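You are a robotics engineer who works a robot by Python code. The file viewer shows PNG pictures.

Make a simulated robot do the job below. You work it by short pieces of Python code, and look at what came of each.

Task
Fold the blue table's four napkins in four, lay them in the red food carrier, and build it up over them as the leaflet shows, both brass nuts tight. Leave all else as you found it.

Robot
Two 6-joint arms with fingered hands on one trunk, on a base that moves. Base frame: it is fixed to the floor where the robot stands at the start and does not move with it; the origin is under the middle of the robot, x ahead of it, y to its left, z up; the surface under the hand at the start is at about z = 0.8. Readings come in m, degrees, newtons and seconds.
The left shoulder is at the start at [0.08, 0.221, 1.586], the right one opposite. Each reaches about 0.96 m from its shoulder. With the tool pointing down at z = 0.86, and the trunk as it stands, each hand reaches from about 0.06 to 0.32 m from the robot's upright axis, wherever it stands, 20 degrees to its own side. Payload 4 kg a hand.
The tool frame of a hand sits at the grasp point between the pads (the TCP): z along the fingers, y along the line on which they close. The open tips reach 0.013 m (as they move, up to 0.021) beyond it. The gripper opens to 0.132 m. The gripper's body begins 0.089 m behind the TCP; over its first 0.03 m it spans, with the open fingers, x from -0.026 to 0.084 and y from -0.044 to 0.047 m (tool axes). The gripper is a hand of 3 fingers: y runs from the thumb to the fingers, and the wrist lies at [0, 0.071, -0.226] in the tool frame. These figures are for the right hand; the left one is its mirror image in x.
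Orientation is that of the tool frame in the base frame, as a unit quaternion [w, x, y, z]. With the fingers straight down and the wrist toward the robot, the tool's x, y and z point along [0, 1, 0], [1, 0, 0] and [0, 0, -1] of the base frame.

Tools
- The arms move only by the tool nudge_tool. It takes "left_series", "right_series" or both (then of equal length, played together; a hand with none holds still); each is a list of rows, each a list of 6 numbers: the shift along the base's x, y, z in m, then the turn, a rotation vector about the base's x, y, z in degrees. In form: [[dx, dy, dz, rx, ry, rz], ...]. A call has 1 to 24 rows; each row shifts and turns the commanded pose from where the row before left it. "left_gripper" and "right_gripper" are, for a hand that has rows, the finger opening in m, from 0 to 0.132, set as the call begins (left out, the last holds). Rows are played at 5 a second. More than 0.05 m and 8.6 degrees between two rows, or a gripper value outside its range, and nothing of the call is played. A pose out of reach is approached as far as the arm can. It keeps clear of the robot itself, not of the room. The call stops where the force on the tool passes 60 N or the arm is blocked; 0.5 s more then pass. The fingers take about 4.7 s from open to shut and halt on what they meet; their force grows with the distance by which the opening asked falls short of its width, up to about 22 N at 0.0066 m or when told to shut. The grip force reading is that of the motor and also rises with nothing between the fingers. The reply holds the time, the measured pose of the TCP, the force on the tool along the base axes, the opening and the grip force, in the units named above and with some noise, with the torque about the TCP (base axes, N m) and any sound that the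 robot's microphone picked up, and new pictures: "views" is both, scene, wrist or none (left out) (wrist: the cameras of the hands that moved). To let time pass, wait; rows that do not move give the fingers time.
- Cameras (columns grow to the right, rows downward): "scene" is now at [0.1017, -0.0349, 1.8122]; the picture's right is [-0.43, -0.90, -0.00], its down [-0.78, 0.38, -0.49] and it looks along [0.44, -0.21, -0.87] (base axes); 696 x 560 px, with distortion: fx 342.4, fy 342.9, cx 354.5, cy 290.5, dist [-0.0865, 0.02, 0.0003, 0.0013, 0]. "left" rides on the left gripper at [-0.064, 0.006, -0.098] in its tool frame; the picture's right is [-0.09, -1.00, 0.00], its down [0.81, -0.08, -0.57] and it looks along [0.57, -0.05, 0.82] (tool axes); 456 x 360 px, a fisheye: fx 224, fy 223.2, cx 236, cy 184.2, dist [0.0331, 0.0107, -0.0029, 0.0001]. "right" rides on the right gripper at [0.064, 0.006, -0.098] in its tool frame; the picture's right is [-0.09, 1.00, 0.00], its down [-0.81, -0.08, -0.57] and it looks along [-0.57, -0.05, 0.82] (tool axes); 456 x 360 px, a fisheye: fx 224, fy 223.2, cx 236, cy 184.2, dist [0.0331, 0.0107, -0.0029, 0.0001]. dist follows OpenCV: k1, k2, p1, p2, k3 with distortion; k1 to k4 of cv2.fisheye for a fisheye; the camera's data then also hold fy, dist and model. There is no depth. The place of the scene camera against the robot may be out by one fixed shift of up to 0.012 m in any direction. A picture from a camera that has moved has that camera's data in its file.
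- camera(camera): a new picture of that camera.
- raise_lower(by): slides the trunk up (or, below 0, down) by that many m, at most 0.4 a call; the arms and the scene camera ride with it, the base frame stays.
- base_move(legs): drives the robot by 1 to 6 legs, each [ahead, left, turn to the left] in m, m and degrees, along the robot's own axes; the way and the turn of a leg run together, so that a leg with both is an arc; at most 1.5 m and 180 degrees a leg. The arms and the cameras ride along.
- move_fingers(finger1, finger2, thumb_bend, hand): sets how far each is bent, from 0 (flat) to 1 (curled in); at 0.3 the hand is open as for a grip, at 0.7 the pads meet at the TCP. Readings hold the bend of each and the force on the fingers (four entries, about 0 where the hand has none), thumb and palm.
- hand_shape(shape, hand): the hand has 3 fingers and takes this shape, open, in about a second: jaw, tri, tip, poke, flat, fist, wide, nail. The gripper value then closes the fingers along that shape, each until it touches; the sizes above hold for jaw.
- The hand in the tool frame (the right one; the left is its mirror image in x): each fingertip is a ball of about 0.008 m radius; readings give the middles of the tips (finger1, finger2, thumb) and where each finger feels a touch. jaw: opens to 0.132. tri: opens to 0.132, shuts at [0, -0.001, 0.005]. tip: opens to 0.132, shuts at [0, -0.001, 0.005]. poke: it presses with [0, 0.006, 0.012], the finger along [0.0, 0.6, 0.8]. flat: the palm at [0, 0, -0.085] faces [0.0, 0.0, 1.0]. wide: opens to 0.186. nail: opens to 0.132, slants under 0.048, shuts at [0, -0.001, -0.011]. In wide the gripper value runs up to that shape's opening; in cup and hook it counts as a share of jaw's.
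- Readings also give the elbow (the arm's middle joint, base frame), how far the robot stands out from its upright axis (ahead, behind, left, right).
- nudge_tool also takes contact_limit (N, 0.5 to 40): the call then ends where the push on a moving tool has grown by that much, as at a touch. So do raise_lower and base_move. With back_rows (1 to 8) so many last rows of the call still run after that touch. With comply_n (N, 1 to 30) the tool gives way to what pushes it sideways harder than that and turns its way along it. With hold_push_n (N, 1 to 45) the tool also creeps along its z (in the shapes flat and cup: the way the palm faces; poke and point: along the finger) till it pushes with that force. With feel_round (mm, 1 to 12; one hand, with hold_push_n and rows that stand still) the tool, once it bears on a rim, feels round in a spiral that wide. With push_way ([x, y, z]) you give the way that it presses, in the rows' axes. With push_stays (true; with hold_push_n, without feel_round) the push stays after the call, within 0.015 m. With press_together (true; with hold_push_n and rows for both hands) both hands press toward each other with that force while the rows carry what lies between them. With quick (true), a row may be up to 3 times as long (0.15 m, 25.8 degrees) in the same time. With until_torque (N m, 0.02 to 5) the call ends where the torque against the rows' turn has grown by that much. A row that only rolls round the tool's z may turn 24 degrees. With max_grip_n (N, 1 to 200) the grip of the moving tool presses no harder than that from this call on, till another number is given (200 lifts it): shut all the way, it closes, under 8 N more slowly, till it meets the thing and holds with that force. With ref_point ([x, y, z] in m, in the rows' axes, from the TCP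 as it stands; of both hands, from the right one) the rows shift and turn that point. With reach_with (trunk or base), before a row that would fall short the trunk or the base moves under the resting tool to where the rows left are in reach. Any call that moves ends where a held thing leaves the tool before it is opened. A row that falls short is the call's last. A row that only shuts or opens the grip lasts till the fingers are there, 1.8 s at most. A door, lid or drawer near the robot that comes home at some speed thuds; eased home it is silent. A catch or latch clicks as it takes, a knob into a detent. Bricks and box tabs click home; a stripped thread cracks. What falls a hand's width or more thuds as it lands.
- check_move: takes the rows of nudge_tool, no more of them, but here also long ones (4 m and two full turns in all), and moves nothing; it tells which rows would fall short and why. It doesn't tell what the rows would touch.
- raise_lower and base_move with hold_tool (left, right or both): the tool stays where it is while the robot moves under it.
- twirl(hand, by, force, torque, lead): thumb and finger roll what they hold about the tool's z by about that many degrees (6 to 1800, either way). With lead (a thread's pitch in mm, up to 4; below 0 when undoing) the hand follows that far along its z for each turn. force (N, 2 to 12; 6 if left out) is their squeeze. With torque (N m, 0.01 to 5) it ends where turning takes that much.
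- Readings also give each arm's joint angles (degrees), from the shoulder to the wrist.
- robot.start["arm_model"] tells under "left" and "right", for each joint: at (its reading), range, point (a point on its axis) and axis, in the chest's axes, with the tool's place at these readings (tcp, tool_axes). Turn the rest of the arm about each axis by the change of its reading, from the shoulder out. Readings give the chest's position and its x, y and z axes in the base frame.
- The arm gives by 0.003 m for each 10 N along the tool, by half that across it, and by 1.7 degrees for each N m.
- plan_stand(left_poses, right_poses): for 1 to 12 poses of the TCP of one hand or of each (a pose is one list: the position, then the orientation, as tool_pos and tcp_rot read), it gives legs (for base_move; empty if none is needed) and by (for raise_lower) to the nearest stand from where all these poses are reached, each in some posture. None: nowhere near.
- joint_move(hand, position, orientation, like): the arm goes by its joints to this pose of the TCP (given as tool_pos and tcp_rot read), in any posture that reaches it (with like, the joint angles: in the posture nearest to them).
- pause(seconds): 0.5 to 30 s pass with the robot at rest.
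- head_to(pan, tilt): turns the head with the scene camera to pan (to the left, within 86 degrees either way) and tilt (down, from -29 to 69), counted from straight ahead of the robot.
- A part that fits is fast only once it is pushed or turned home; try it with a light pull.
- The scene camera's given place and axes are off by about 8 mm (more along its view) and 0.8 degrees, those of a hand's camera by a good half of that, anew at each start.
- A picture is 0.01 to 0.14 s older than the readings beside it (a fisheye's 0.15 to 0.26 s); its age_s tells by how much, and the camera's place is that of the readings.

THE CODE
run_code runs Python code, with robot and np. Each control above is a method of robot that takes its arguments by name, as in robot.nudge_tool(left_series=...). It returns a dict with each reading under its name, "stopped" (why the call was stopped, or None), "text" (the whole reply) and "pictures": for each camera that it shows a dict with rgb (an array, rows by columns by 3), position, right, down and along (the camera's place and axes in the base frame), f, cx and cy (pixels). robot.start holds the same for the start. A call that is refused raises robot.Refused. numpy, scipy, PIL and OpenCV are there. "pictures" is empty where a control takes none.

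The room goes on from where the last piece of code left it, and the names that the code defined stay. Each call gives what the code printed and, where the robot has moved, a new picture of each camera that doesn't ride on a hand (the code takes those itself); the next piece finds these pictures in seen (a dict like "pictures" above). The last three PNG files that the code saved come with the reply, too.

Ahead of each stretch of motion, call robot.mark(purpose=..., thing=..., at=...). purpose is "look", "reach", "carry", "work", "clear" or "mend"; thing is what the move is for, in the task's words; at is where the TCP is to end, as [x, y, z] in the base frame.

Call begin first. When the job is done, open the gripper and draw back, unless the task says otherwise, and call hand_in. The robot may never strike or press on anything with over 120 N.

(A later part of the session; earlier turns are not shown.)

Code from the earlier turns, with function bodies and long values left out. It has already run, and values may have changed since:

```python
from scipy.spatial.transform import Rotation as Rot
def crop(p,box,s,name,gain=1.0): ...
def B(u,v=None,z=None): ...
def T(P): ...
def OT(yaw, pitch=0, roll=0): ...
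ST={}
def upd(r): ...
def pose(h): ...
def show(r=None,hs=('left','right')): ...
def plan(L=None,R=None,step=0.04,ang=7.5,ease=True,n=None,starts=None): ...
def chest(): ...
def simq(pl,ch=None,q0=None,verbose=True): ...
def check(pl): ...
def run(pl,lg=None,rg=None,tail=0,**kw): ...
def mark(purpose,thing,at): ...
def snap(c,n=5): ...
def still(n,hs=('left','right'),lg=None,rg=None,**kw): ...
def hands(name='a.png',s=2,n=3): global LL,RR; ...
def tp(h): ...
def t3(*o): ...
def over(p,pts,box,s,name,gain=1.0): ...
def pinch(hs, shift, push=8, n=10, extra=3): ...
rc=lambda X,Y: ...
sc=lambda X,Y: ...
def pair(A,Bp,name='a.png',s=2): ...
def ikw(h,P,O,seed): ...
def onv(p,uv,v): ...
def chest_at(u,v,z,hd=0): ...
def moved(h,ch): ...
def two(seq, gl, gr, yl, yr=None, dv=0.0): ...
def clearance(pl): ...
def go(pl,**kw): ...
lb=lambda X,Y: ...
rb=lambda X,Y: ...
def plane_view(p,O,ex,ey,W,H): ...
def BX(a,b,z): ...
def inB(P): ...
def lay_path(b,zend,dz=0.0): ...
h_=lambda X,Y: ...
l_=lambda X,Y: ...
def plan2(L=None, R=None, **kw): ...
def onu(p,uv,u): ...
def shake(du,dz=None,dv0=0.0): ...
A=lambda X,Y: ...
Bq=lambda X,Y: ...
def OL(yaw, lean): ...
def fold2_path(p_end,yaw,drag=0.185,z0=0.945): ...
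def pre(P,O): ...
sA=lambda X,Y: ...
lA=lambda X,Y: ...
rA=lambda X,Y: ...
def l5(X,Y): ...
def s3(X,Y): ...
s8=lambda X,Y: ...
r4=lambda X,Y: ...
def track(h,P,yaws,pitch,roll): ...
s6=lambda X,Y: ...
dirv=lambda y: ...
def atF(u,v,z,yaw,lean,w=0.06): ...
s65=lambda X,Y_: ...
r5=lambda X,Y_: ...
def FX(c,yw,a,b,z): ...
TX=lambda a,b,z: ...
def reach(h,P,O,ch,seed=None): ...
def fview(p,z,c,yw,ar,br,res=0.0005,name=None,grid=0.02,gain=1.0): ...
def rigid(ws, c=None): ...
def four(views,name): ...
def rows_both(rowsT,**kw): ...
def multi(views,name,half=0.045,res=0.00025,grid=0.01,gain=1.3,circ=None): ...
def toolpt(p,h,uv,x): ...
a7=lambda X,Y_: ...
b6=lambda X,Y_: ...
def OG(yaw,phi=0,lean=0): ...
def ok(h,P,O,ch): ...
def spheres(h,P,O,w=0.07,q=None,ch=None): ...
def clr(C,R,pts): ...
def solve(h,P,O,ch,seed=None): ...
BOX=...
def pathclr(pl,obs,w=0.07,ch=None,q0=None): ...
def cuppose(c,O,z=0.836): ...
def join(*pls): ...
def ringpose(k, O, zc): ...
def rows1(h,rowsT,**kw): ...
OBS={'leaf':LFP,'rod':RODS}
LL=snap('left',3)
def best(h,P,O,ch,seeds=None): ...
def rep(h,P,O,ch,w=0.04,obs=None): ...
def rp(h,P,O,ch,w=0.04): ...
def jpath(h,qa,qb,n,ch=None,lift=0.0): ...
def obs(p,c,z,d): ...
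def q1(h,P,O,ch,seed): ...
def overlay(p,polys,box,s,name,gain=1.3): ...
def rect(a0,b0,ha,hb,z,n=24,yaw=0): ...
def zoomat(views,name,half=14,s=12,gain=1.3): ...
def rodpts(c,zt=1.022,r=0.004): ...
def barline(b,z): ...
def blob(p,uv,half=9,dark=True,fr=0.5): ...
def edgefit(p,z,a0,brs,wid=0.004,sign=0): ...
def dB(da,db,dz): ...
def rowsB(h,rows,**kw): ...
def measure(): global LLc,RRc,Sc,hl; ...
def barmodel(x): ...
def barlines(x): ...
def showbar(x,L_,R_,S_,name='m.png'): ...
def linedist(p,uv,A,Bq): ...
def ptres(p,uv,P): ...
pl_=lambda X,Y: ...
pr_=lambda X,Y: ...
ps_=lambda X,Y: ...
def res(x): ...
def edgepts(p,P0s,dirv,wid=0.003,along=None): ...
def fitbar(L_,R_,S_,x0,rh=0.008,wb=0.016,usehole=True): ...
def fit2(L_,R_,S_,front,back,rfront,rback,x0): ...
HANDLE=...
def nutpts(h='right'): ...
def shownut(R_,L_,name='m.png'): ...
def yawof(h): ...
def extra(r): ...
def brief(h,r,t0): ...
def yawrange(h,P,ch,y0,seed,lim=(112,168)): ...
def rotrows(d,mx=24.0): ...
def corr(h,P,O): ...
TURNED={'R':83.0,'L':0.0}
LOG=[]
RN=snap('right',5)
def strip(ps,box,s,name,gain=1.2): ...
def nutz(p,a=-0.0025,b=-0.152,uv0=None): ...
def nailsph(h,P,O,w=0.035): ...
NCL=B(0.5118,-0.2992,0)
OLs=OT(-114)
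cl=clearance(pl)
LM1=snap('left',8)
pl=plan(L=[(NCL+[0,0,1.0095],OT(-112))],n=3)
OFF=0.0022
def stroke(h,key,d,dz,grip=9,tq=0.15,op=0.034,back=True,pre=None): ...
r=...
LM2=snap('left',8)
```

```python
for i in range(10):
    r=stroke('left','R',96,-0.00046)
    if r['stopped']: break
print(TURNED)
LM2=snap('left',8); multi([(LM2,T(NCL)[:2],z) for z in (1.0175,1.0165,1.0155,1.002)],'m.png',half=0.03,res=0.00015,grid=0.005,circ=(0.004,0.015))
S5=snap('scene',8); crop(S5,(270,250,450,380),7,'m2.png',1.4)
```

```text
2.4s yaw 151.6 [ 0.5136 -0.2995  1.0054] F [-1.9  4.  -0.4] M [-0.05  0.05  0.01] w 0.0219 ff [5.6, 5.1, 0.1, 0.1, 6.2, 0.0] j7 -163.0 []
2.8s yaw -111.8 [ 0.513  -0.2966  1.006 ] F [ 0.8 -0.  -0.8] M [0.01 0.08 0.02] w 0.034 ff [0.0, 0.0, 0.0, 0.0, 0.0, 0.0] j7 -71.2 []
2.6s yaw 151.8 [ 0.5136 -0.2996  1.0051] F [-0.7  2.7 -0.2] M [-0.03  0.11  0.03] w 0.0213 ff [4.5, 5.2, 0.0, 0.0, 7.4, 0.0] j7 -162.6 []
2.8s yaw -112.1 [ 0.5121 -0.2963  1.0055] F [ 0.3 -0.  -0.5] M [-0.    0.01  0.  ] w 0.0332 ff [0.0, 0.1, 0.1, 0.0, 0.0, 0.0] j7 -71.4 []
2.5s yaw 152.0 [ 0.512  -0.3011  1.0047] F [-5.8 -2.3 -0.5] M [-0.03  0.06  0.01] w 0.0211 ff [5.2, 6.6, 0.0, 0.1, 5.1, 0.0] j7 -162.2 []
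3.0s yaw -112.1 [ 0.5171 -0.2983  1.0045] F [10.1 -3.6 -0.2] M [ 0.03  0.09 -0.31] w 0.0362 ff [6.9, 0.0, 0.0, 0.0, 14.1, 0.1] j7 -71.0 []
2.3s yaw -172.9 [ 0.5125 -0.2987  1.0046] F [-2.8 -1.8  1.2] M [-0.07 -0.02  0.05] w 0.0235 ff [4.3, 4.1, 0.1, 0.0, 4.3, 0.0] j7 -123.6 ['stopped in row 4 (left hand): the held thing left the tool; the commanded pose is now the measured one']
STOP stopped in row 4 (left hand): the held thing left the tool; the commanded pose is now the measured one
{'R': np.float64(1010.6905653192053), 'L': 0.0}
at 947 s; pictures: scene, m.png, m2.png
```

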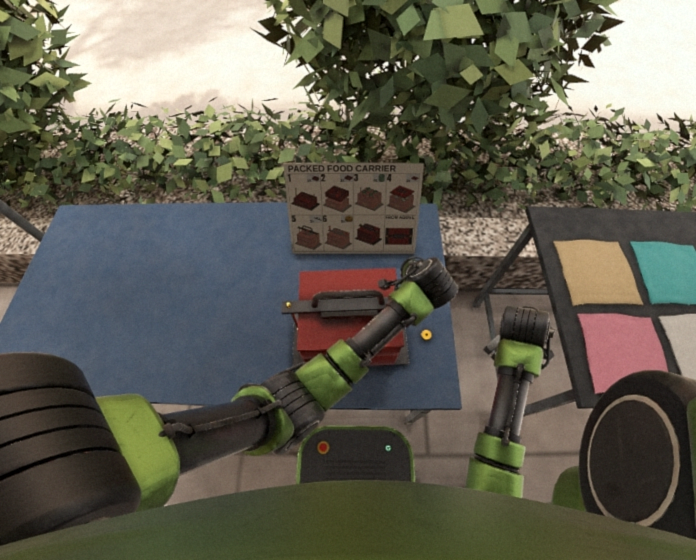

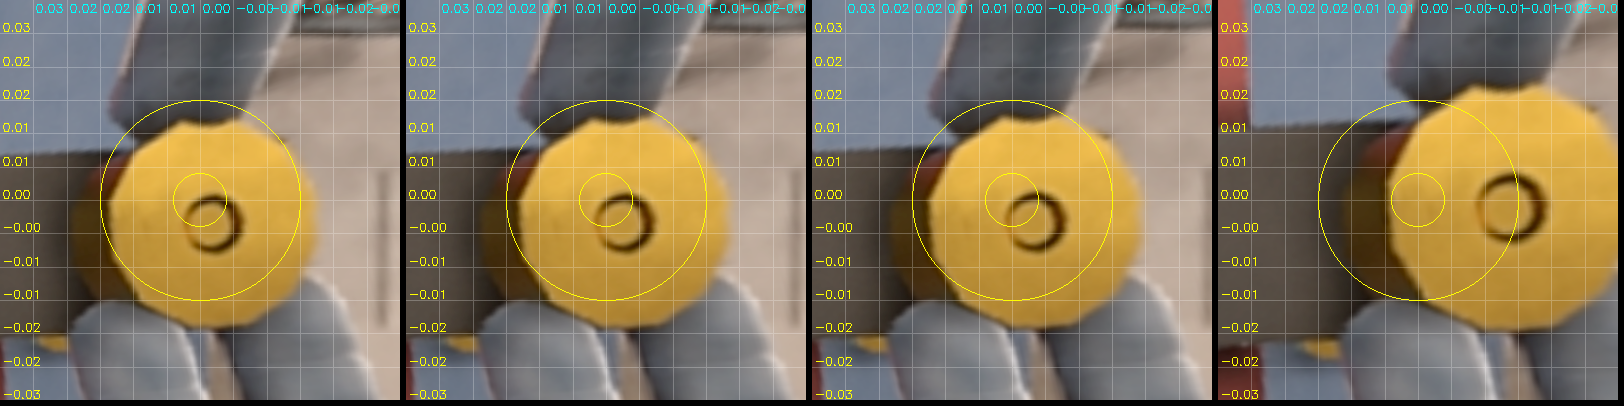

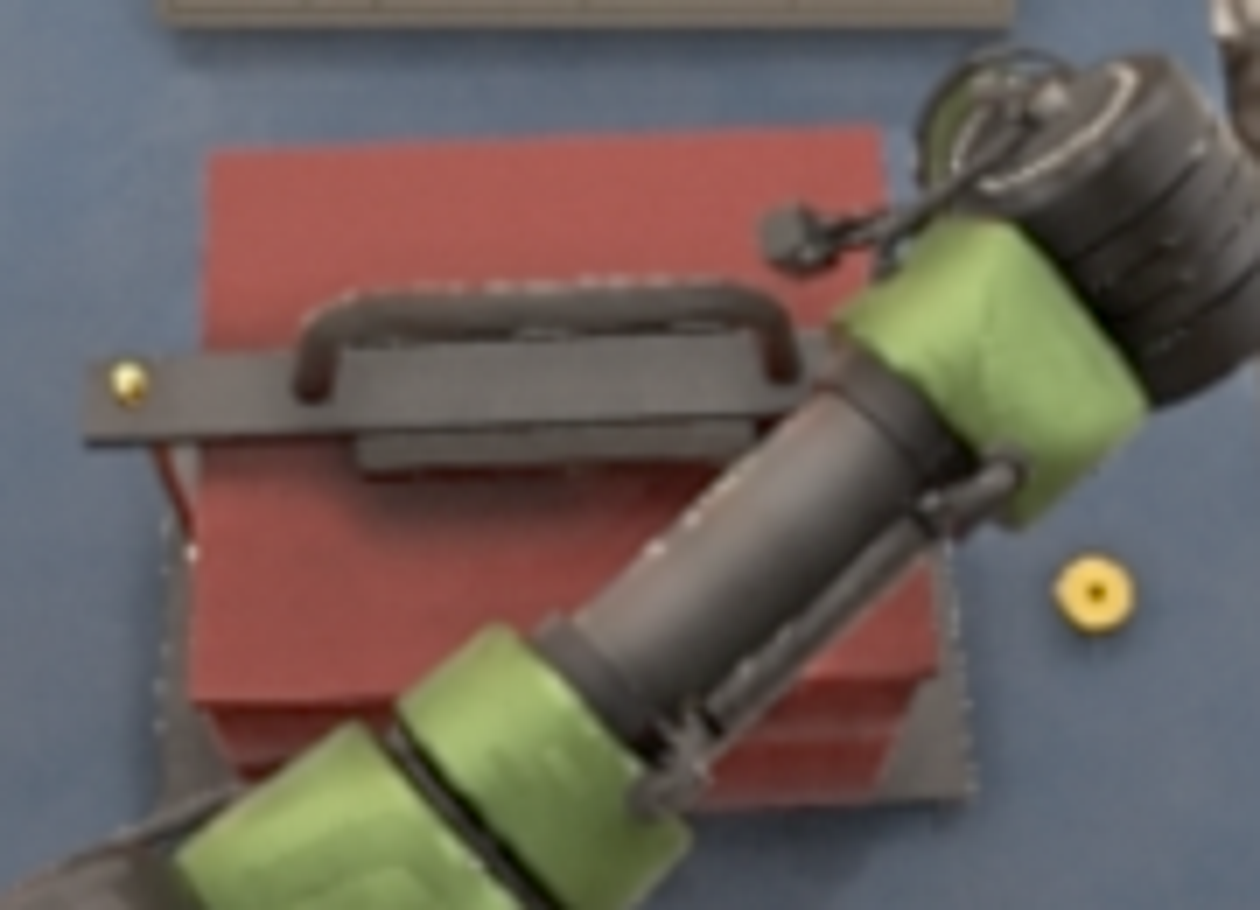

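```python
print(ST['left_fingertips'],ST.get('left_touch'),ST['left_bend'],ST['left_shape'])
crop(LM2,(130,60,350,260),5,'h.png',1.2)
RQ=snap('right',6); crop(RQ,(250,180,456,360),5,'m2.png',1.5)
# heights by two views before the shift: LM1 (hover) and the picture over the handle
LH0=LL
def ortho_pair(ps,z,c,name,half=0.04):
    multi([(p,c,zz) for p in ps for zz in z],name,half=half,res=0.0002,grid=0.005,circ=(0.015,))
ortho_pair([LM1,RN],(1.002,1.005,1.008,1.011),T(NCL)[:2],'m.png')
```

```text
[[-0.0121, 0.0199, -0.0108], [0.0121, 0.0182, -0.0116], [0.0003, -0.0183, -0.0141]] [[-0.0079, 0.0159, -0.011], [0.0073, 0.0153, -0.0121], [-0.0002, -0.0108, -0.014]] [0.68, 0.7, 0.48] nail
at 947 s; pictures: h.png, m2.png, m.png
```

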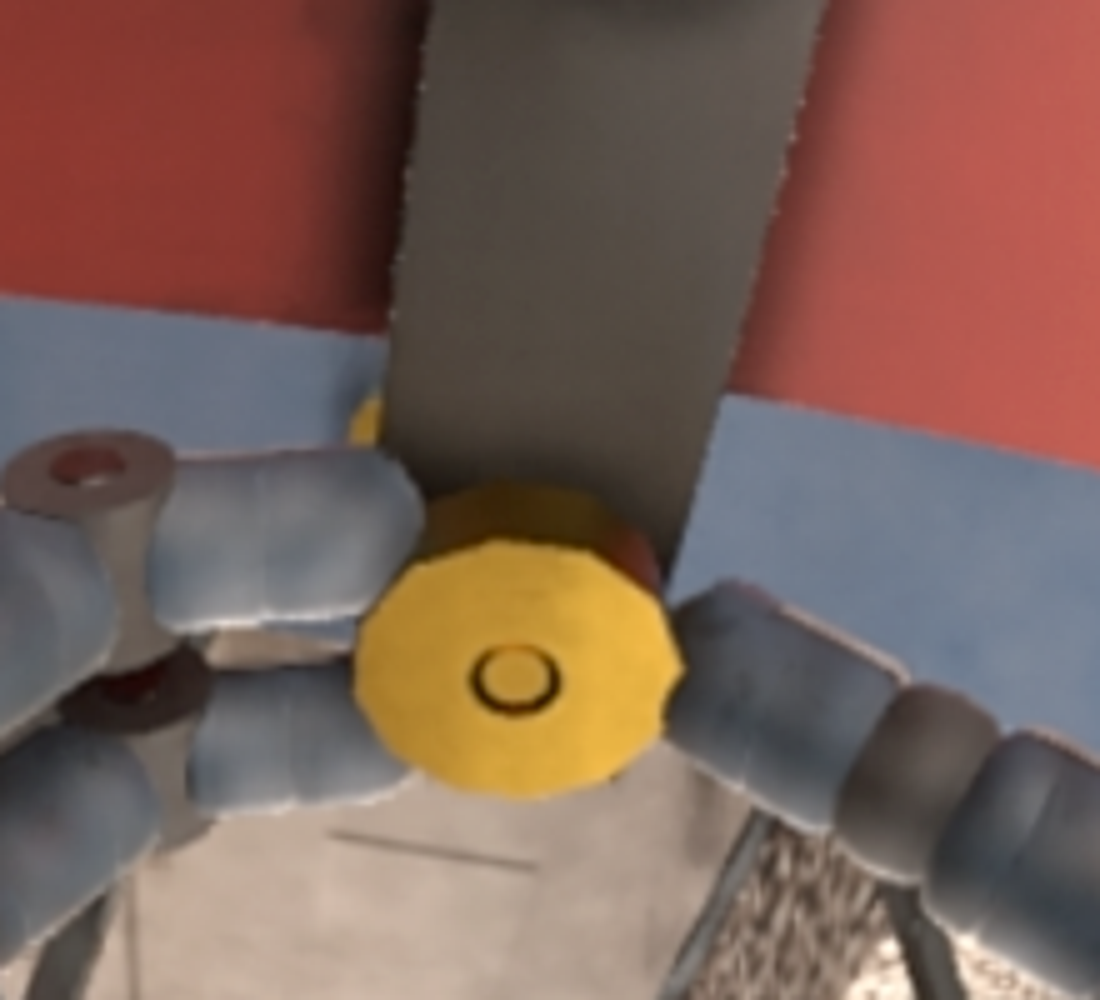

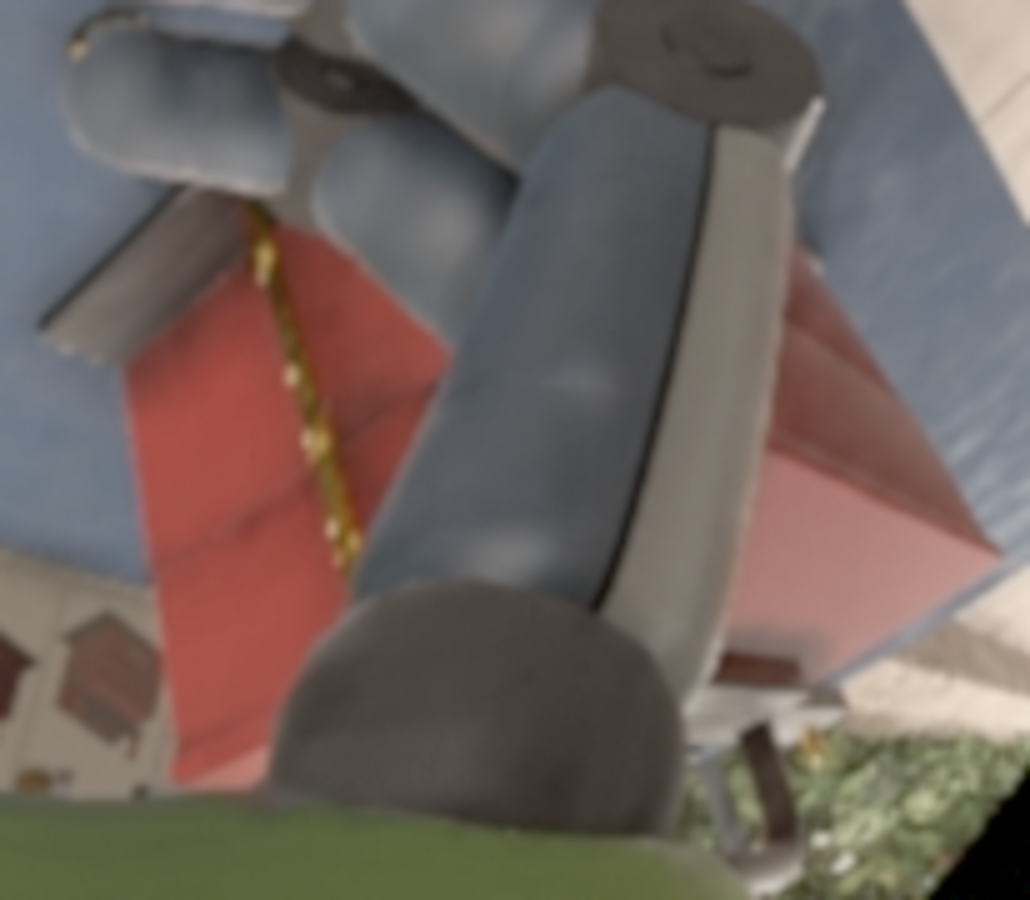

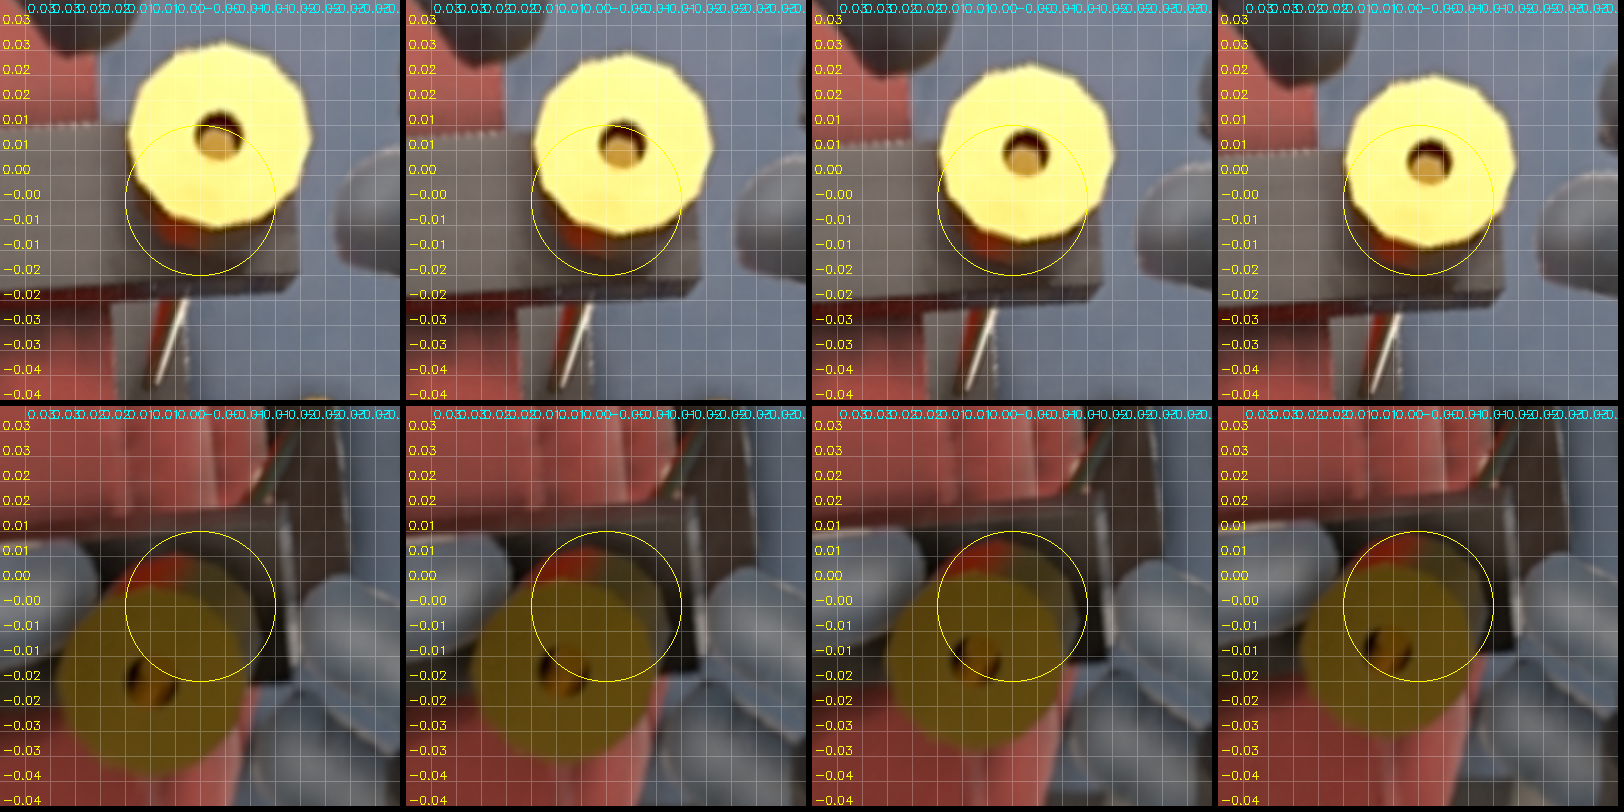

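```python
NCL=B(0.5083,-0.2995,0)
def nutpose(C,yaw,z): O=OT(yaw); return C+[0,0,z]-O[:,1]*OFF,O
mark('mend','first brass nut: grip it anew after the carrier shifted',nutpose(NCL,-116,1.003)[0])
P,O=pose('left'); ya=yawof('left')
P1,O1=nutpose(NCL,ya,1.0095)
r=upd(robot.nudge_tool(left_series=[[0]*6,list(P1-P)+list(np.degrees(Rot.from_matrix(O1@O.T).as_rotvec()))],left_gripper=0.035)); show(hs=('left',)); print(ST['left_fingertips'])
pl=plan(L=[nutpose(NCL,y,1.0095) for y in np.linspace(ya,-116,4)[1:]],ang=8.4,ease=False); r=run(pl); show(hs=('left',))
r=rows1('left',[(0,0,-0.002),(0,0,-0.002),(0,0,-0.001),(0,0,-0.001),(0,0,-0.001),(0,0,-0.001),(0,0,-0.001),(0,0,0),(0,0,0)],contact_limit=3); print(r['stopped']); show(hs=('left',)); print(ST['left_fingertips'],r.get('left_touch'),T(ST['left_moment']))
LM3=snap('left',8); crop(LM3,(130,60,350,260),4,'h.png',1.2)
multi([(LM3,T(NCL)[:2],z) for z in (1.0205,1.0195,1.004)],'m.png',half=0.03,res=0.00015,grid=0.005,circ=(0.004,0.015))
```

```text
left T [ 0.5108 -0.2989  1.0096] z [ 0.  0. -1.] y [-0.99 -0.12 -0.  ] F [0.9 0.2 0. ] w 0.0351 g 0.1 ff [0.1, 0.0, 0.0, 0.0, 0.0, 0.1] q [ -48   15   85  -33  -77 -124]
[[-0.0112, 0.0261, -0.0118], [0.0118, 0.0257, -0.0113], [-0.0003, -0.0261, -0.0119]]
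left T [ 0.5092 -0.2973  1.009 ] z [-0.  0. -1.] y [-0.44 -0.9  -0.  ] F [ 0.5 -0.6 -0.6] w 0.0351 g 0.0 ff [0.1, 0.0, 0.0, 0.1, 0.1, 0.0] q [ -49   26   68  -38 -108  -75]
stopped in row 6 (left hand): the force on the tool changed by as much as was asked; the commanded pose now lies on the row's line, as far along as the tool got
left T [ 0.5094 -0.2974  1.005 ] z [-0.01  0.   -1.  ] y [-0.44 -0.9  -0.  ] F [ 0.8 -0.9  2.1] w 0.0351 g 0.2 ff [0.1, 0.0, 0.0, 0.0, 1.8, 0.0] q [ -49   27   67  -38 -108  -75]
[[-0.0112, 0.0261, -0.0118], [0.0118, 0.0257, -0.0113], [-0.0003, -0.0261, -0.0119]] [None, None, [0.0017, -0.0261, -0.0011]] [ 0.05436213  0.03232273 -0.02      ]
at 952 s; pictures: scene, h.png, m.png
```

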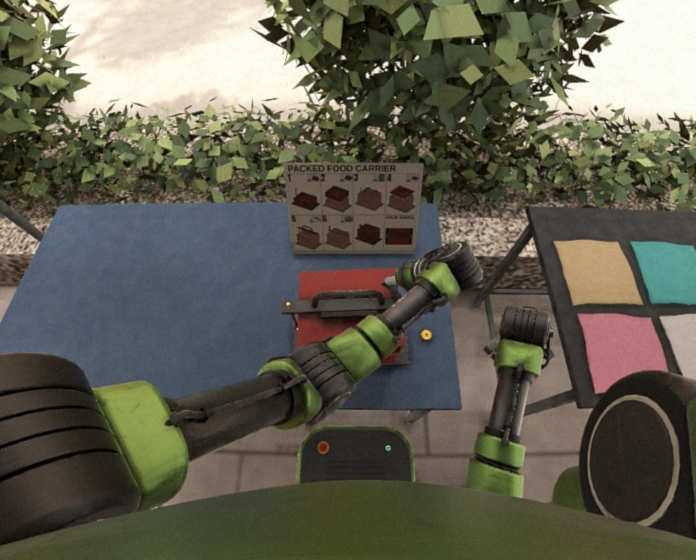

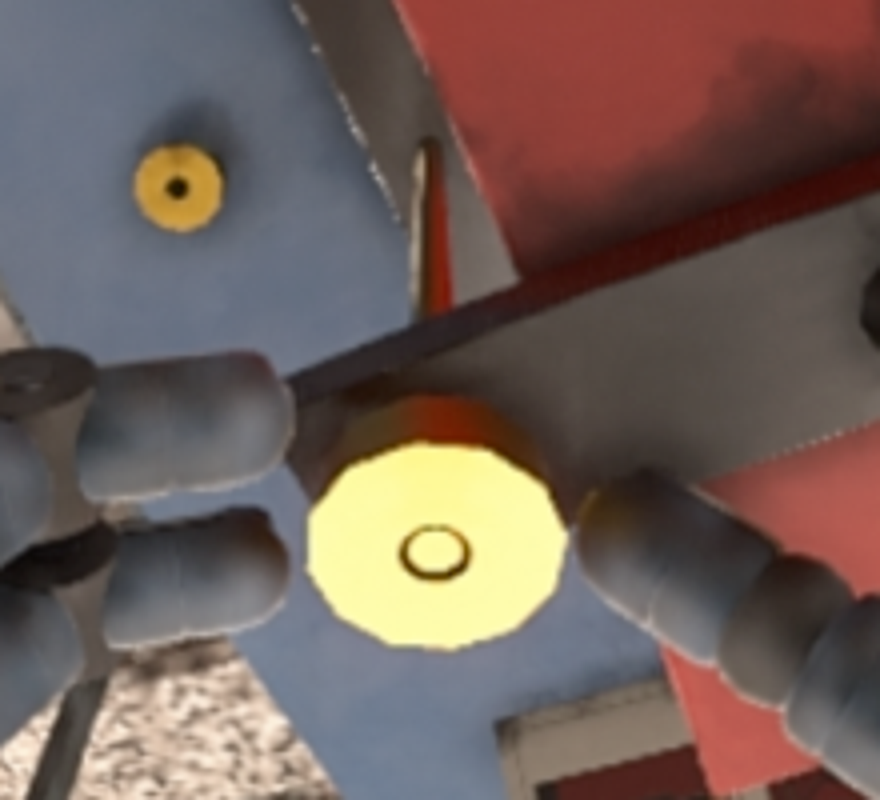

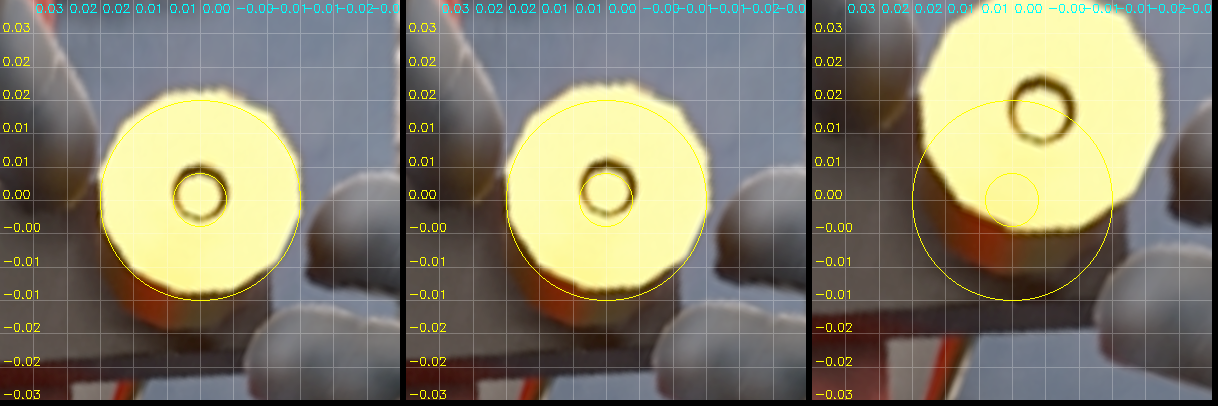

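```python
def goto_row(h,P,O):
    P0,O0_=pose(h); return [float(x) for x in np.r_[P-P0,np.degrees(Rot.from_matrix(O@O0_.T).as_rotvec())]]
def stroke2(h,key,C,y0,d,z,grip=9,tq=0.12,op=0.035,rate=16,back=True,lift=0.003):
    t0=ST['time_s']; ya=yawof(h); ref=lambda: [round(float(x),5) for x in pose(h)[1][:,1]*OFF]
    r=upd(robot.nudge_tool(**{h+'_series':[[0]*6]+rotrows(-d,rate),h+'_gripper':0},max_grip_n=grip,until_torque=tq,ref_point=ref())); brief(h,r,t0); print('    touch',r.get(h+'_touch'))
    done=-((yawof(h)-ya+180)%360-180); TURNED[key]+=done; LOG.append((key,TURNED[key],tp(h)[2],ST[h+'_moment'][2],r['stopped']))
    if r['stopped'] or not back: print('STOP',r['stopped']); return r
    t0=ST['time_s']
    r2=upd(robot.nudge_tool(**{h+'_series':[[0]*6,[0,0,lift,0,0,0]]+rotrows(d)+[[0,0,0,0,0,0],[0,0,-lift,0,0,0]],h+'_gripper':op},ref_point=ref())); brief(h,r2,t0)
    if np.linalg.norm(ST[h+'_ft_force'])>4: r2['stopped']='force on the open hand'
    return r2
mark('work','screw down the first brass nut',nutpose(NCL,-116,1.0057)[0])
NCL=B(0.5090,-0.2995,0)
r=upd(robot.nudge_tool(left_series=[goto_row('left',*nutpose(NCL,-116,1.0059))])); show(hs=('left',))
for i in range(3):
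    r=stroke2('left','R',NCL,-116,90,1.0059)
    if r['stopped']: break
print(TURNED)
LM3=snap('left',8); crop(LM3,(130,60,350,260),4,'h.png',1.2)
multi([(LM3,T(NCL)[:2],z) for z in (1.0195,1.0185,1.004)],'m.png',half=0.03,res=0.00015,grid=0.005,circ=(0.004,0.015))
```

```text
left T [ 0.51   -0.298   1.0059] z [ 0. -0. -1.] y [-0.44 -0.9   0.  ] F [-0.  -0.3  0.7] w 0.0351 g 0.0 ff [0.0, 0.1, 0.0, 0.1, 0.9, 0.0] q [ -49   26   68  -38 -108  -75]
3.0s yaw 154.1 [ 0.5102 -0.2995  1.0053] F [-2.4  3.7 -0.6] M [-0.03  0.01  0.08] w 0.0205 ff [6.5, 4.1, 0.1, 0.0, 6.0, 0.0] j7 -159.9 []
    touch [[-0.0081, 0.0149, -0.0113], [0.008, 0.0118, -0.0118], [-0.0006, -0.0114, -0.0112]]
3.2s yaw -115.8 [ 0.5097 -0.2975  1.0059] F [ 0.4 -1.2 -0.1] M [0.17 0.03 0.01] w 0.0346 ff [0.1, 0.0, 0.1, 0.0, 0.0, 0.1] j7 -74.5 []
2.9s yaw 154.0 [ 0.5102 -0.299   1.0053] F [-3.9  3.2 -0.3] M [-0.05  0.01  0.02] w 0.0205 ff [6.3, 4.7, 0.1, 0.0, 5.3, 0.0] j7 -160.0 []
    touch [[-0.0074, 0.0149, -0.0101], [0.0076, 0.0128, -0.0104], [0.0007, -0.012, -0.0133]]
3.2s yaw -115.9 [ 0.51   -0.2978  1.0061] F [ 0.5  0.  -0.7] M [-0.01  0.05  0.04] w 0.0356 ff [0.0, 0.0, 0.0, 0.1, 0.0, 0.0] j7 -74.4 []
3.0s yaw 153.7 [ 0.5106 -0.2994  1.0054] F [-2.2  3.9 -0.2] M [-0.07  0.07  0.02] w 0.0203 ff [5.9, 4.3, 0.0, 0.1, 5.7, 0.0] j7 -160.1 []
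    touch [[-0.0068, 0.0147, -0.0108], [0.0073, 0.0127, -0.0112], [-0.0001, -0.0127, -0.012]]
3.3s yaw -115.7 [ 0.5096 -0.2978  1.0062] F [ 0.8 -0.3  0. ] M [0.02 0.1  0.03] w 0.0351 ff [0.0, 0.1, 0.0, 0.0, 0.0, 0.0] j7 -74.3 []
{'R': np.float64(1281.0881169390213), 'L': 0.0}
at 972 s; pictures: scene, h.png, m.png
```

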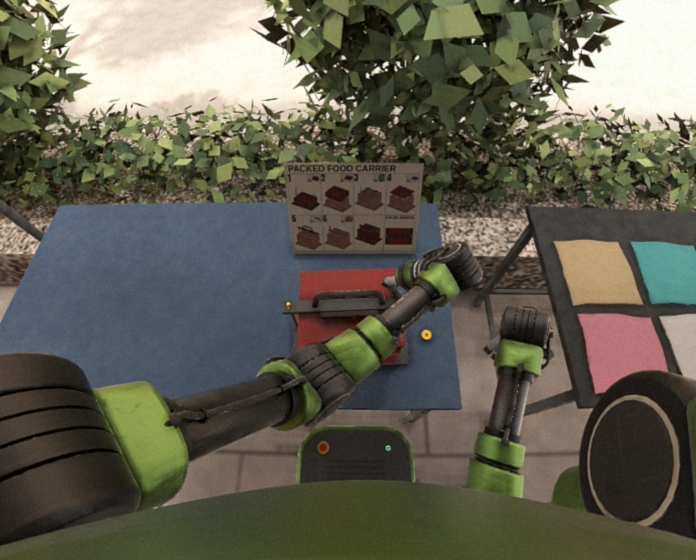

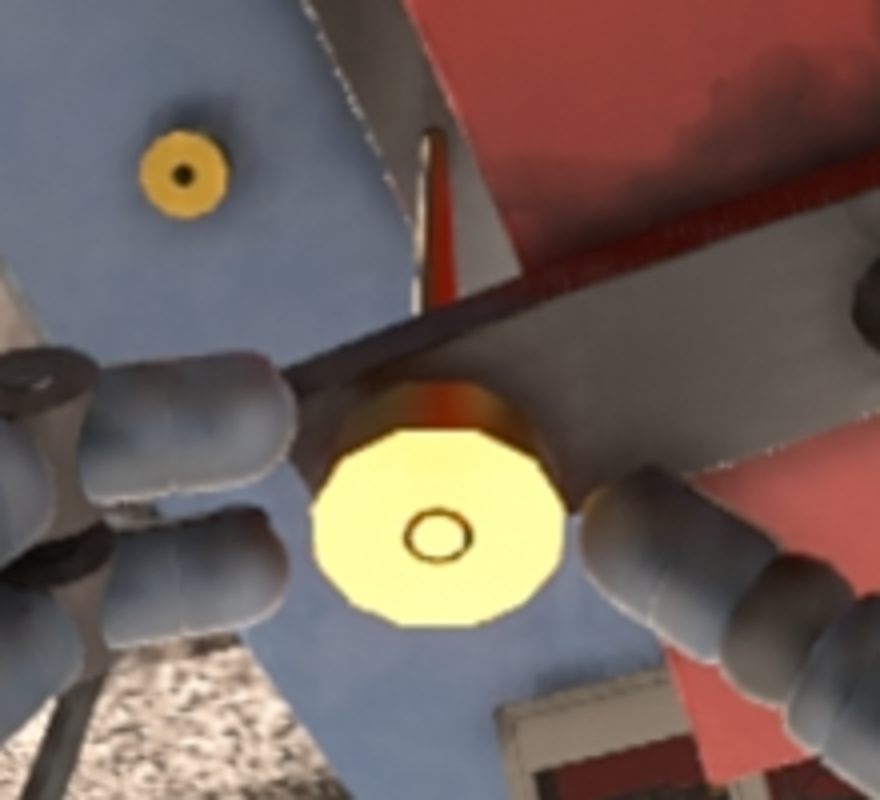

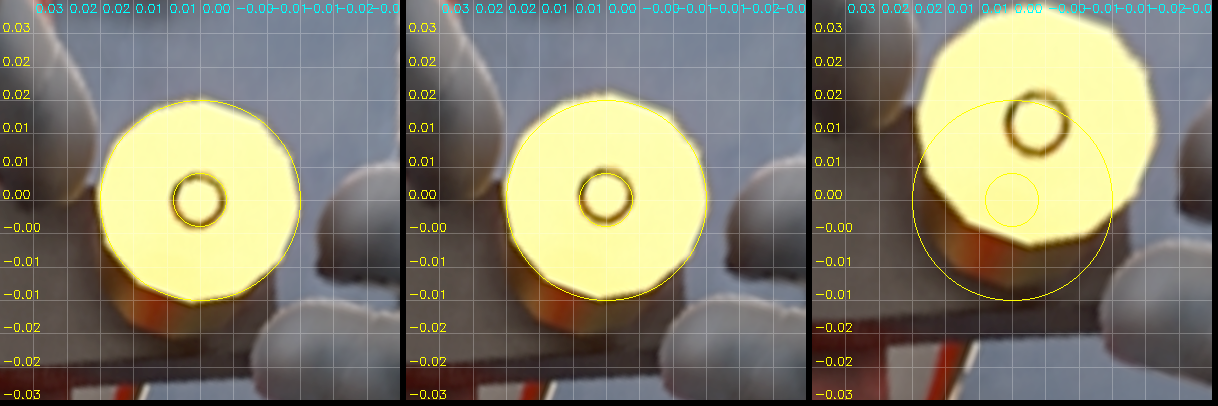

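```python
S6=snap('scene',8)
for i in range(5):
    r=stroke2('left','R',NCL,-116,90,1.0059)
    if r['stopped']: break
print(TURNED)
LM3=snap('left',8); crop(LM3,(130,60,350,260),4,'h.png',1.2)
multi([(LM3,T(NCL)[:2],z) for z in (1.0195,1.0185,1.004)],'m.png',half=0.03,res=0.00015,grid=0.005,circ=(0.004,0.015))
S7=snap('scene',8); strip([S6,S7],(275,285,325,325),14,'m2.png',1.4)
```

```text
2.8s yaw 154.0 [ 0.5106 -0.2995  1.0054] F [-2.4  3.9 -0.8] M [-0.06  0.05  0.02] w 0.0205 ff [5.8, 4.3, 0.0, 0.0, 5.5, 0.0] j7 -160.0 []
    touch [[-0.0078, 0.015, -0.0103], [0.007, 0.0129, -0.0112], [0.0005, -0.0125, -0.0118]]
3.3s yaw -115.7 [ 0.5097 -0.2976  1.0058] F [ 0.5  0.2 -0.4] M [-0.06  0.03  0.03] w 0.0351 ff [0.0, 0.0, 0.1, 0.0, 0.0, 0.1] j7 -74.4 []
2.8s yaw 153.9 [ 0.5106 -0.2993  1.005 ] F [-2.2  3.9  0.1] M [-0.06  0.1   0.03] w 0.0205 ff [5.0, 5.1, 0.0, 0.1, 5.7, 0.0] j7 -160.2 []
    touch [[-0.0068, 0.0148, -0.0116], [0.0068, 0.0129, -0.0111], [-0.0005, -0.0122, -0.013]]
3.2s yaw -115.9 [ 0.5101 -0.2978  1.0064] F [ 0.6  0.1 -0.2] M [-0.04  0.06  0.01] w 0.0351 ff [0.0, 0.0, 0.0, 0.0, 0.0, 0.2] j7 -74.7 []
2.9s yaw 153.9 [ 0.5108 -0.2996  1.0052] F [-1.4  3.4 -0.1] M [0.03 0.07 0.03] w 0.0203 ff [5.7, 4.1, 0.0, 0.0, 6.2, 0.1] j7 -160.0 []
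    touch [[-0.0078, 0.0144, -0.0109], [0.0067, 0.0148, -0.0115], [0.0, -0.0122, -0.0123]]
3.2s yaw -115.6 [ 0.5101 -0.2974  1.0063] F [ 0.6 -0.3 -0.2] M [0.03 0.03 0.03] w 0.0351 ff [0.0, 0.0, 0.1, 0.0, 0.1, 0.1] j7 -74.4 []
2.8s yaw 154.3 [ 0.5109 -0.2997  1.0055] F [-1.1  3.6 -0.3] M [-0.08  0.09  0.04] w 0.0203 ff [5.0, 4.8, 0.0, 0.1, 6.5, 0.0] j7 -159.7 []
    touch [[-0.0084, 0.0155, -0.0102], [0.007, 0.0134, -0.0105], [0.0004, -0.0125, -0.0123]]
2.9s yaw -115.7 [ 0.5098 -0.2976  1.0059] F [-0.1 -0.   0.1] M [-0.05 -0.02  0.  ] w 0.0348 ff [0.0, 0.1, 0.1, 0.0, 0.0, 0.0] j7 -74.5 []
3.6s yaw 154.1 [ 0.511  -0.2995  1.0051] F [-1.8  3.5 -0.4] M [-0.08  0.08  0.05] w 0.0211 ff [5.4, 4.6, 0.1, 0.1, 6.4, 0.0] j7 -159.9 []
    touch [[-0.0078, 0.0142, -0.0105], [0.0067, 0.0152, -0.0111], [0.0012, -0.0123, -0.0126]]
3.7s yaw -115.7 [ 0.5096 -0.2977  1.0064] F [ 0.7  0.1 -0.5] M [-0.04  0.1  -0.01] w 0.0354 ff [0.0, 0.0, 0.1, 0.0, 0.0, 0.1] j7 -74.5 []
{'R': np.float64(1732.2763456349694), 'L': 0.0}
at 1003 s; pictures: scene, h.png, m.png, m2.png
```

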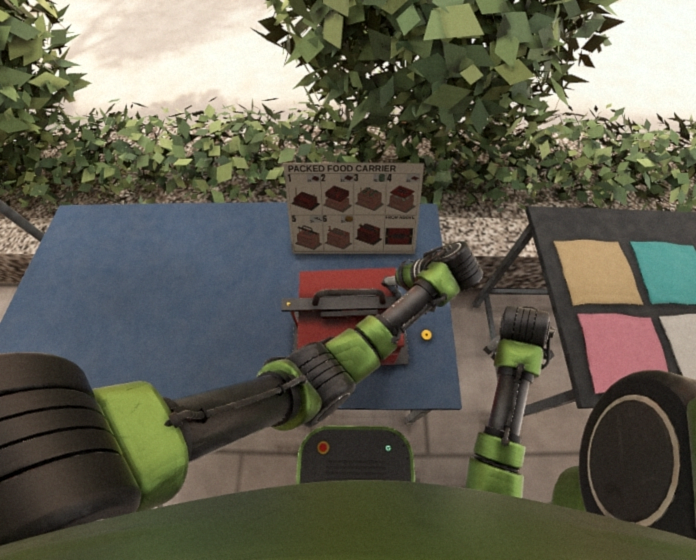

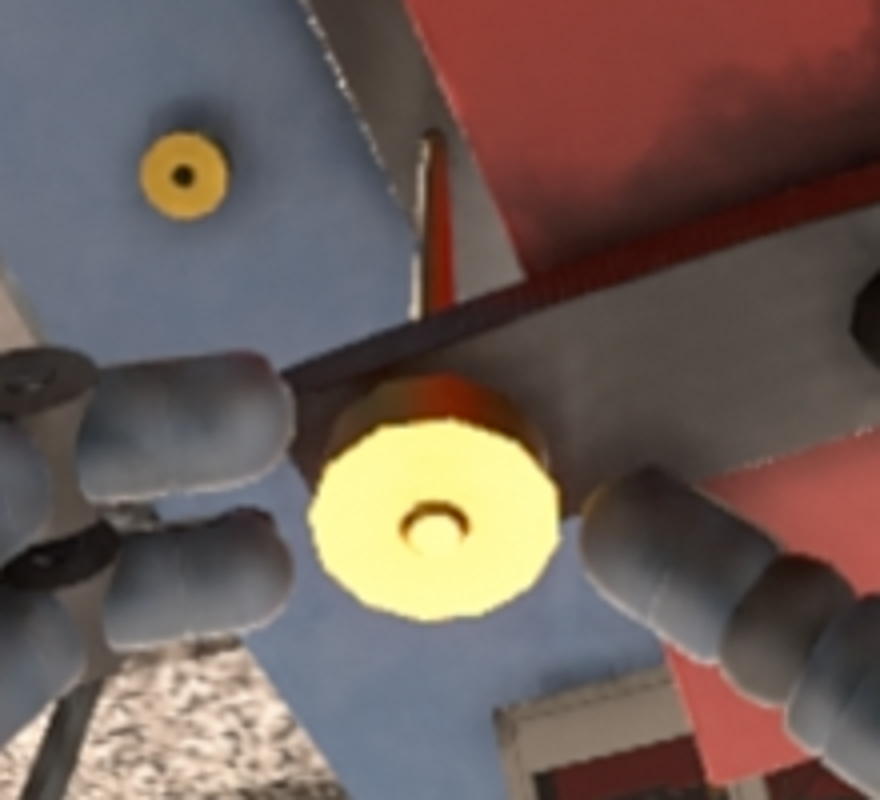

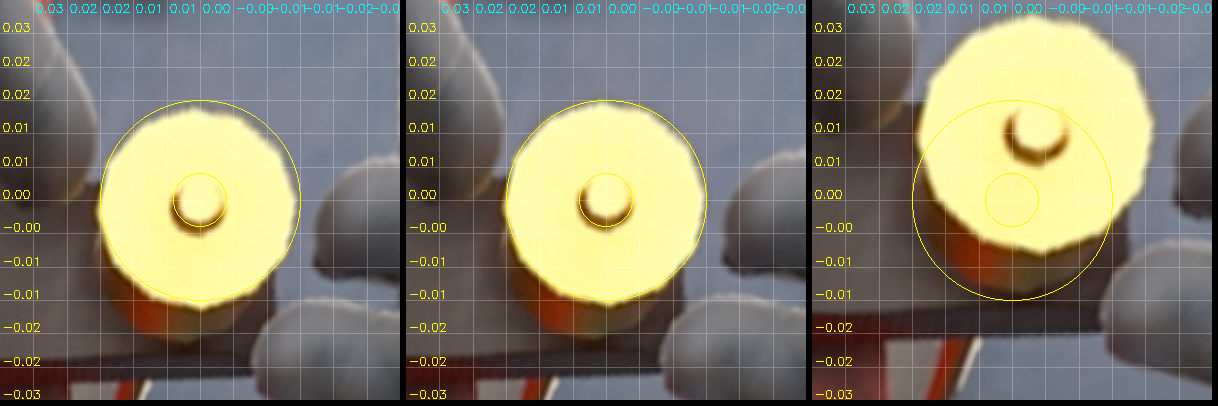

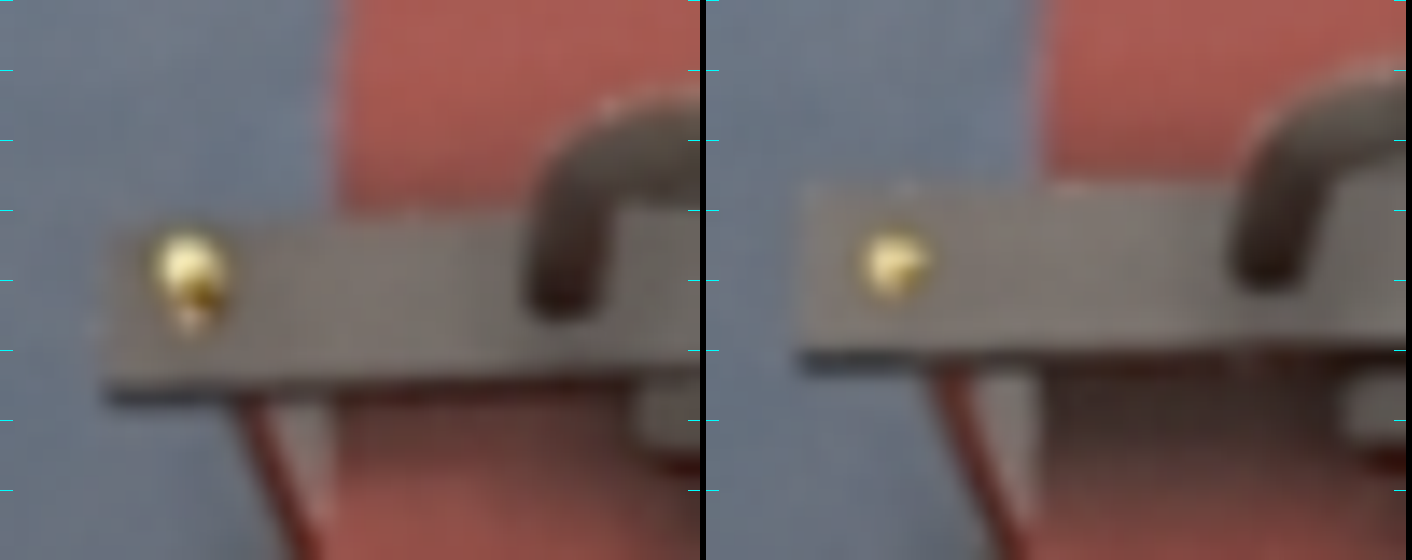

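```python
def barlift(S_):
    e=edgefit(S_,1.004,-0.0165,[0.16,0.145,0.125,0.11],0.007)[0]; e2=edgefit(S_,1.004,0.019,[0.12,0.11,0.10],0.007)[0]
    return round(np.mean([x[1] for x in e]),4),round(np.mean([x[1] for x in e2]),4)
print('flat',barlift(S5),barlift(S6),'now',barlift(S7))
def stroke_rev(h,key,d,grip=9,op=0.035,lift=0.003,first=False):
    ref=lambda: [round(float(x),5) for x in pose(h)[1][:,1]*OFF]; t0=ST['time_s']
    r=upd(robot.nudge_tool(**{h+'_series':([] if first else [[0]*6])+[[0,0,lift,0,0,0]]+rotrows(-d)+[[0]*6,[0,0,-lift,0,0,0]],h+'_gripper':op},ref_point=ref())); brief(h,r,t0)
    t0=ST['time_s']
    r=upd(robot.nudge_tool(**{h+'_series':[[0]*6]+rotrows(d,16)+[[0]*6],h+'_gripper':0},max_grip_n=grip,ref_point=ref())); brief(h,r,t0); TURNED[key]-=d
    return r
mark('mend','first brass nut: back it off until the bar lies flat',pose('left')[0])
Ss=[S7]
for i in range(2):
    r=stroke_rev('left','R',90,first=(i==0)); Ss.append(snap('scene',8)); print(barlift(Ss[-1]))
    if r['stopped']: break
strip([S6]+Ss,(277,290,307,320),13,'m2.png',1.4)
```

```text
flat (np.float64(-0.0172), np.float64(0.0158)) (np.float64(-0.017), np.float64(0.0151)) now (np.float64(-0.0111), np.float64(0.023))
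1.7s yaw 153.9 [ 0.5109 -0.3009  1.0065] F [ 0.7 -0.4 -0.5] M [0.02 0.08 0.03] w 0.0354 ff [0.0, 0.0, 0.1, 0.0, 0.1, 0.0] j7 -160.0 []
3.0s yaw -115.6 [ 0.5109 -0.2971  1.0056] F [ 4.7  0.7 -0.7] M [ 0.01  0.14 -0.02] w 0.0211 ff [4.3, 3.0, 0.0, 0.0, 8.6, 0.1] j7 -74.4 []
(np.float64(-0.0158), np.float64(0.0172))
2.9s yaw 154.3 [ 0.5109 -0.3003  1.0056] F [ 0.2 -0.2  0. ] M [ 0.02 -0.01  0.01] w 0.0351 ff [0.0, 0.0, 0.1, 0.0, 0.0, 0.0] j7 -159.7 []
2.9s yaw -115.6 [ 0.5109 -0.2969  1.0056] F [ 4.5  1.3 -0.4] M [0.   0.18 0.  ] w 0.0216 ff [3.5, 2.8, 0.0, 0.0, 8.1, 0.1] j7 -74.3 []
(np.float64(-0.0173), np.float64(0.0153))
at 1013 s; pictures: scene, m2.png
```

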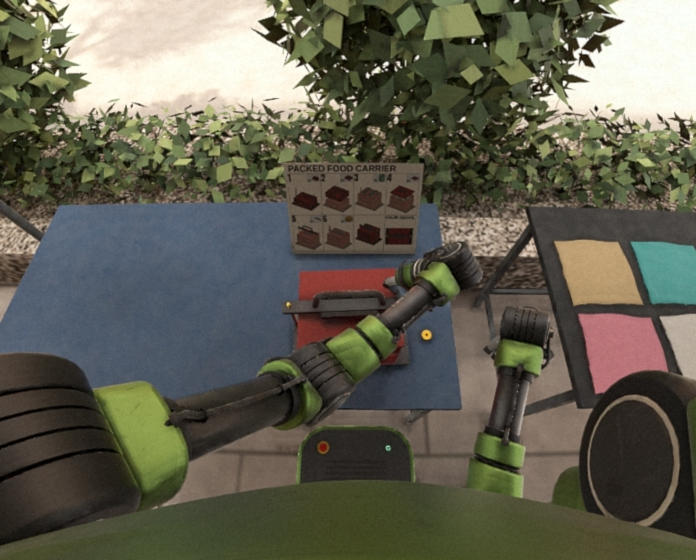

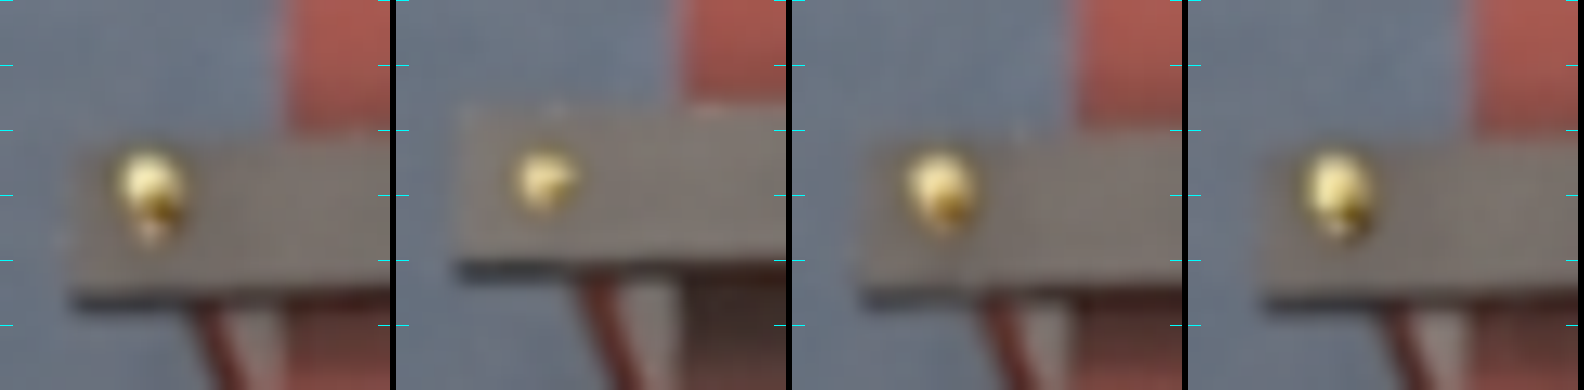

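```python
ch=chest(); NUT2=(0.4902,-0.3808)
BAREND=np.array([T(BX(a,b,z)) for a in(-0.02,0.012) for b in np.linspace(-0.17,0.17,18) for z in(0.995,1.005)])
OB2={**OBS,'box':BOX+[-0.003,0,0.012],'bar':BAREND,'handle':HANDLE}
for yw in(150,158,165,170): print(yw,rep('right',B(*NUT2,0.80),OT(yw),ch,0.05,OB2),q1('right',B(*NUT2,0.9),OT(yw),ch,ST['right_joint angles']),q1('right',B(*NUT2,1.06),OT(yw),ch,ST['right_joint angles']))
ON2=OT(160); PL0=pose('left')[0]; WL=B(0.42,0.30,1.04); OWL=OT(-118)
p0=plan(L=[(PL0+[0,0,0.03],OT(-118))],R=[(pose('right')[0],pose('right')[1])],n=2,ease=False)
st_={h:(p0[h]['P'][-1],p0[h]['O'][-1]) for h in p0}
p1=plan(L=[(B(0.47,-0.27,1.085),OT(-130)),(B(0.43,-0.10,1.095),OT(-135)),(B(0.42,0.10,1.08),OT(-128)),(WL,OWL)],R=[(B(0.405,-0.515,0.99),OT(132)),(B(0.44,-0.46,0.95),OT(145)),(B(0.48,-0.395,0.91),OT(157)),(B(*NUT2,0.875),ON2)],starts=st_)
pl=join(p0,p1); simq(pl); pathclr(pl,OB2,0.045); cl=clearance(pl); check(pl)
```

```text
150 [([-8, -5, 73, -37, -41, -119], {'leaf': 0.25, 'rod': 0.038, 'box': 0.008, 'bar': 0.015, 'handle': 0.08}, 'elb', [0.22, -0.38, 1.11])] (-56, -132) (-80, -144)
158 [([-7, -5, 74, -32, -36, -131], {'leaf': 0.246, 'rod': 0.044, 'box': 0.015, 'bar': 0.023, 'handle': 0.09}, 'elb', [0.21, -0.38, 1.11])] (-52, -142) (-77, -153)
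165 [([-5, -6, 74, -25, -33, -143], {'leaf': 0.243, 'rod': 0.048, 'box': 0.023, 'bar': 0.029, 'handle': 0.098}, 'elb', [0.21, -0.38, 1.11])] (-49, -152) (-75, -160)
170 [([-4, -6, 75, -18, -31, -153], {'leaf': 0.241, 'rod': 0.051, 'box': 0.028, 'bar': 0.033, 'handle': 0.104}, 'elb', [0.21, -0.39, 1.11])] (-47, -160) (-74, -166)
left n 20 maxerr 0.0000 at 4 min [ -51  -16   67  -44 -113 -154] max [ 35  27 132 -18 -74 -74] end [  35   -7  117  -18  -74 -154]
right n 20 maxerr 0.0001 at 15 min [  -6  -21   92  -23  -67 -145] max [  18  -10  121  -21  -47 -143] end [  -6  -10   92  -23  -47 -143]
{'left': {'leaf': 0.321, 'rod': 0.023, 'box': 0.006, 'bar': 0.0, 'handle': 0.025}, 'right': {'leaf': 0.263, 'rod': 0.046, 'box': 0.047, 'bar': 0.024, 'handle': 0.103}}
min axis distance between arms 0.163
every row is in reach
left fingertips at the last pose, as now bent (base frame): [[0.452, 0.197, 1.051], [0.471, 0.183, 1.052], [0.486, 0.218, 1.052]]
right fingertips at the last pose, as now bent (base frame): [[0.369, -0.473, 0.886], [0.382, -0.453, 0.885], [0.419, -0.49, 0.887]]
at 1013 s; pictures: scene
```

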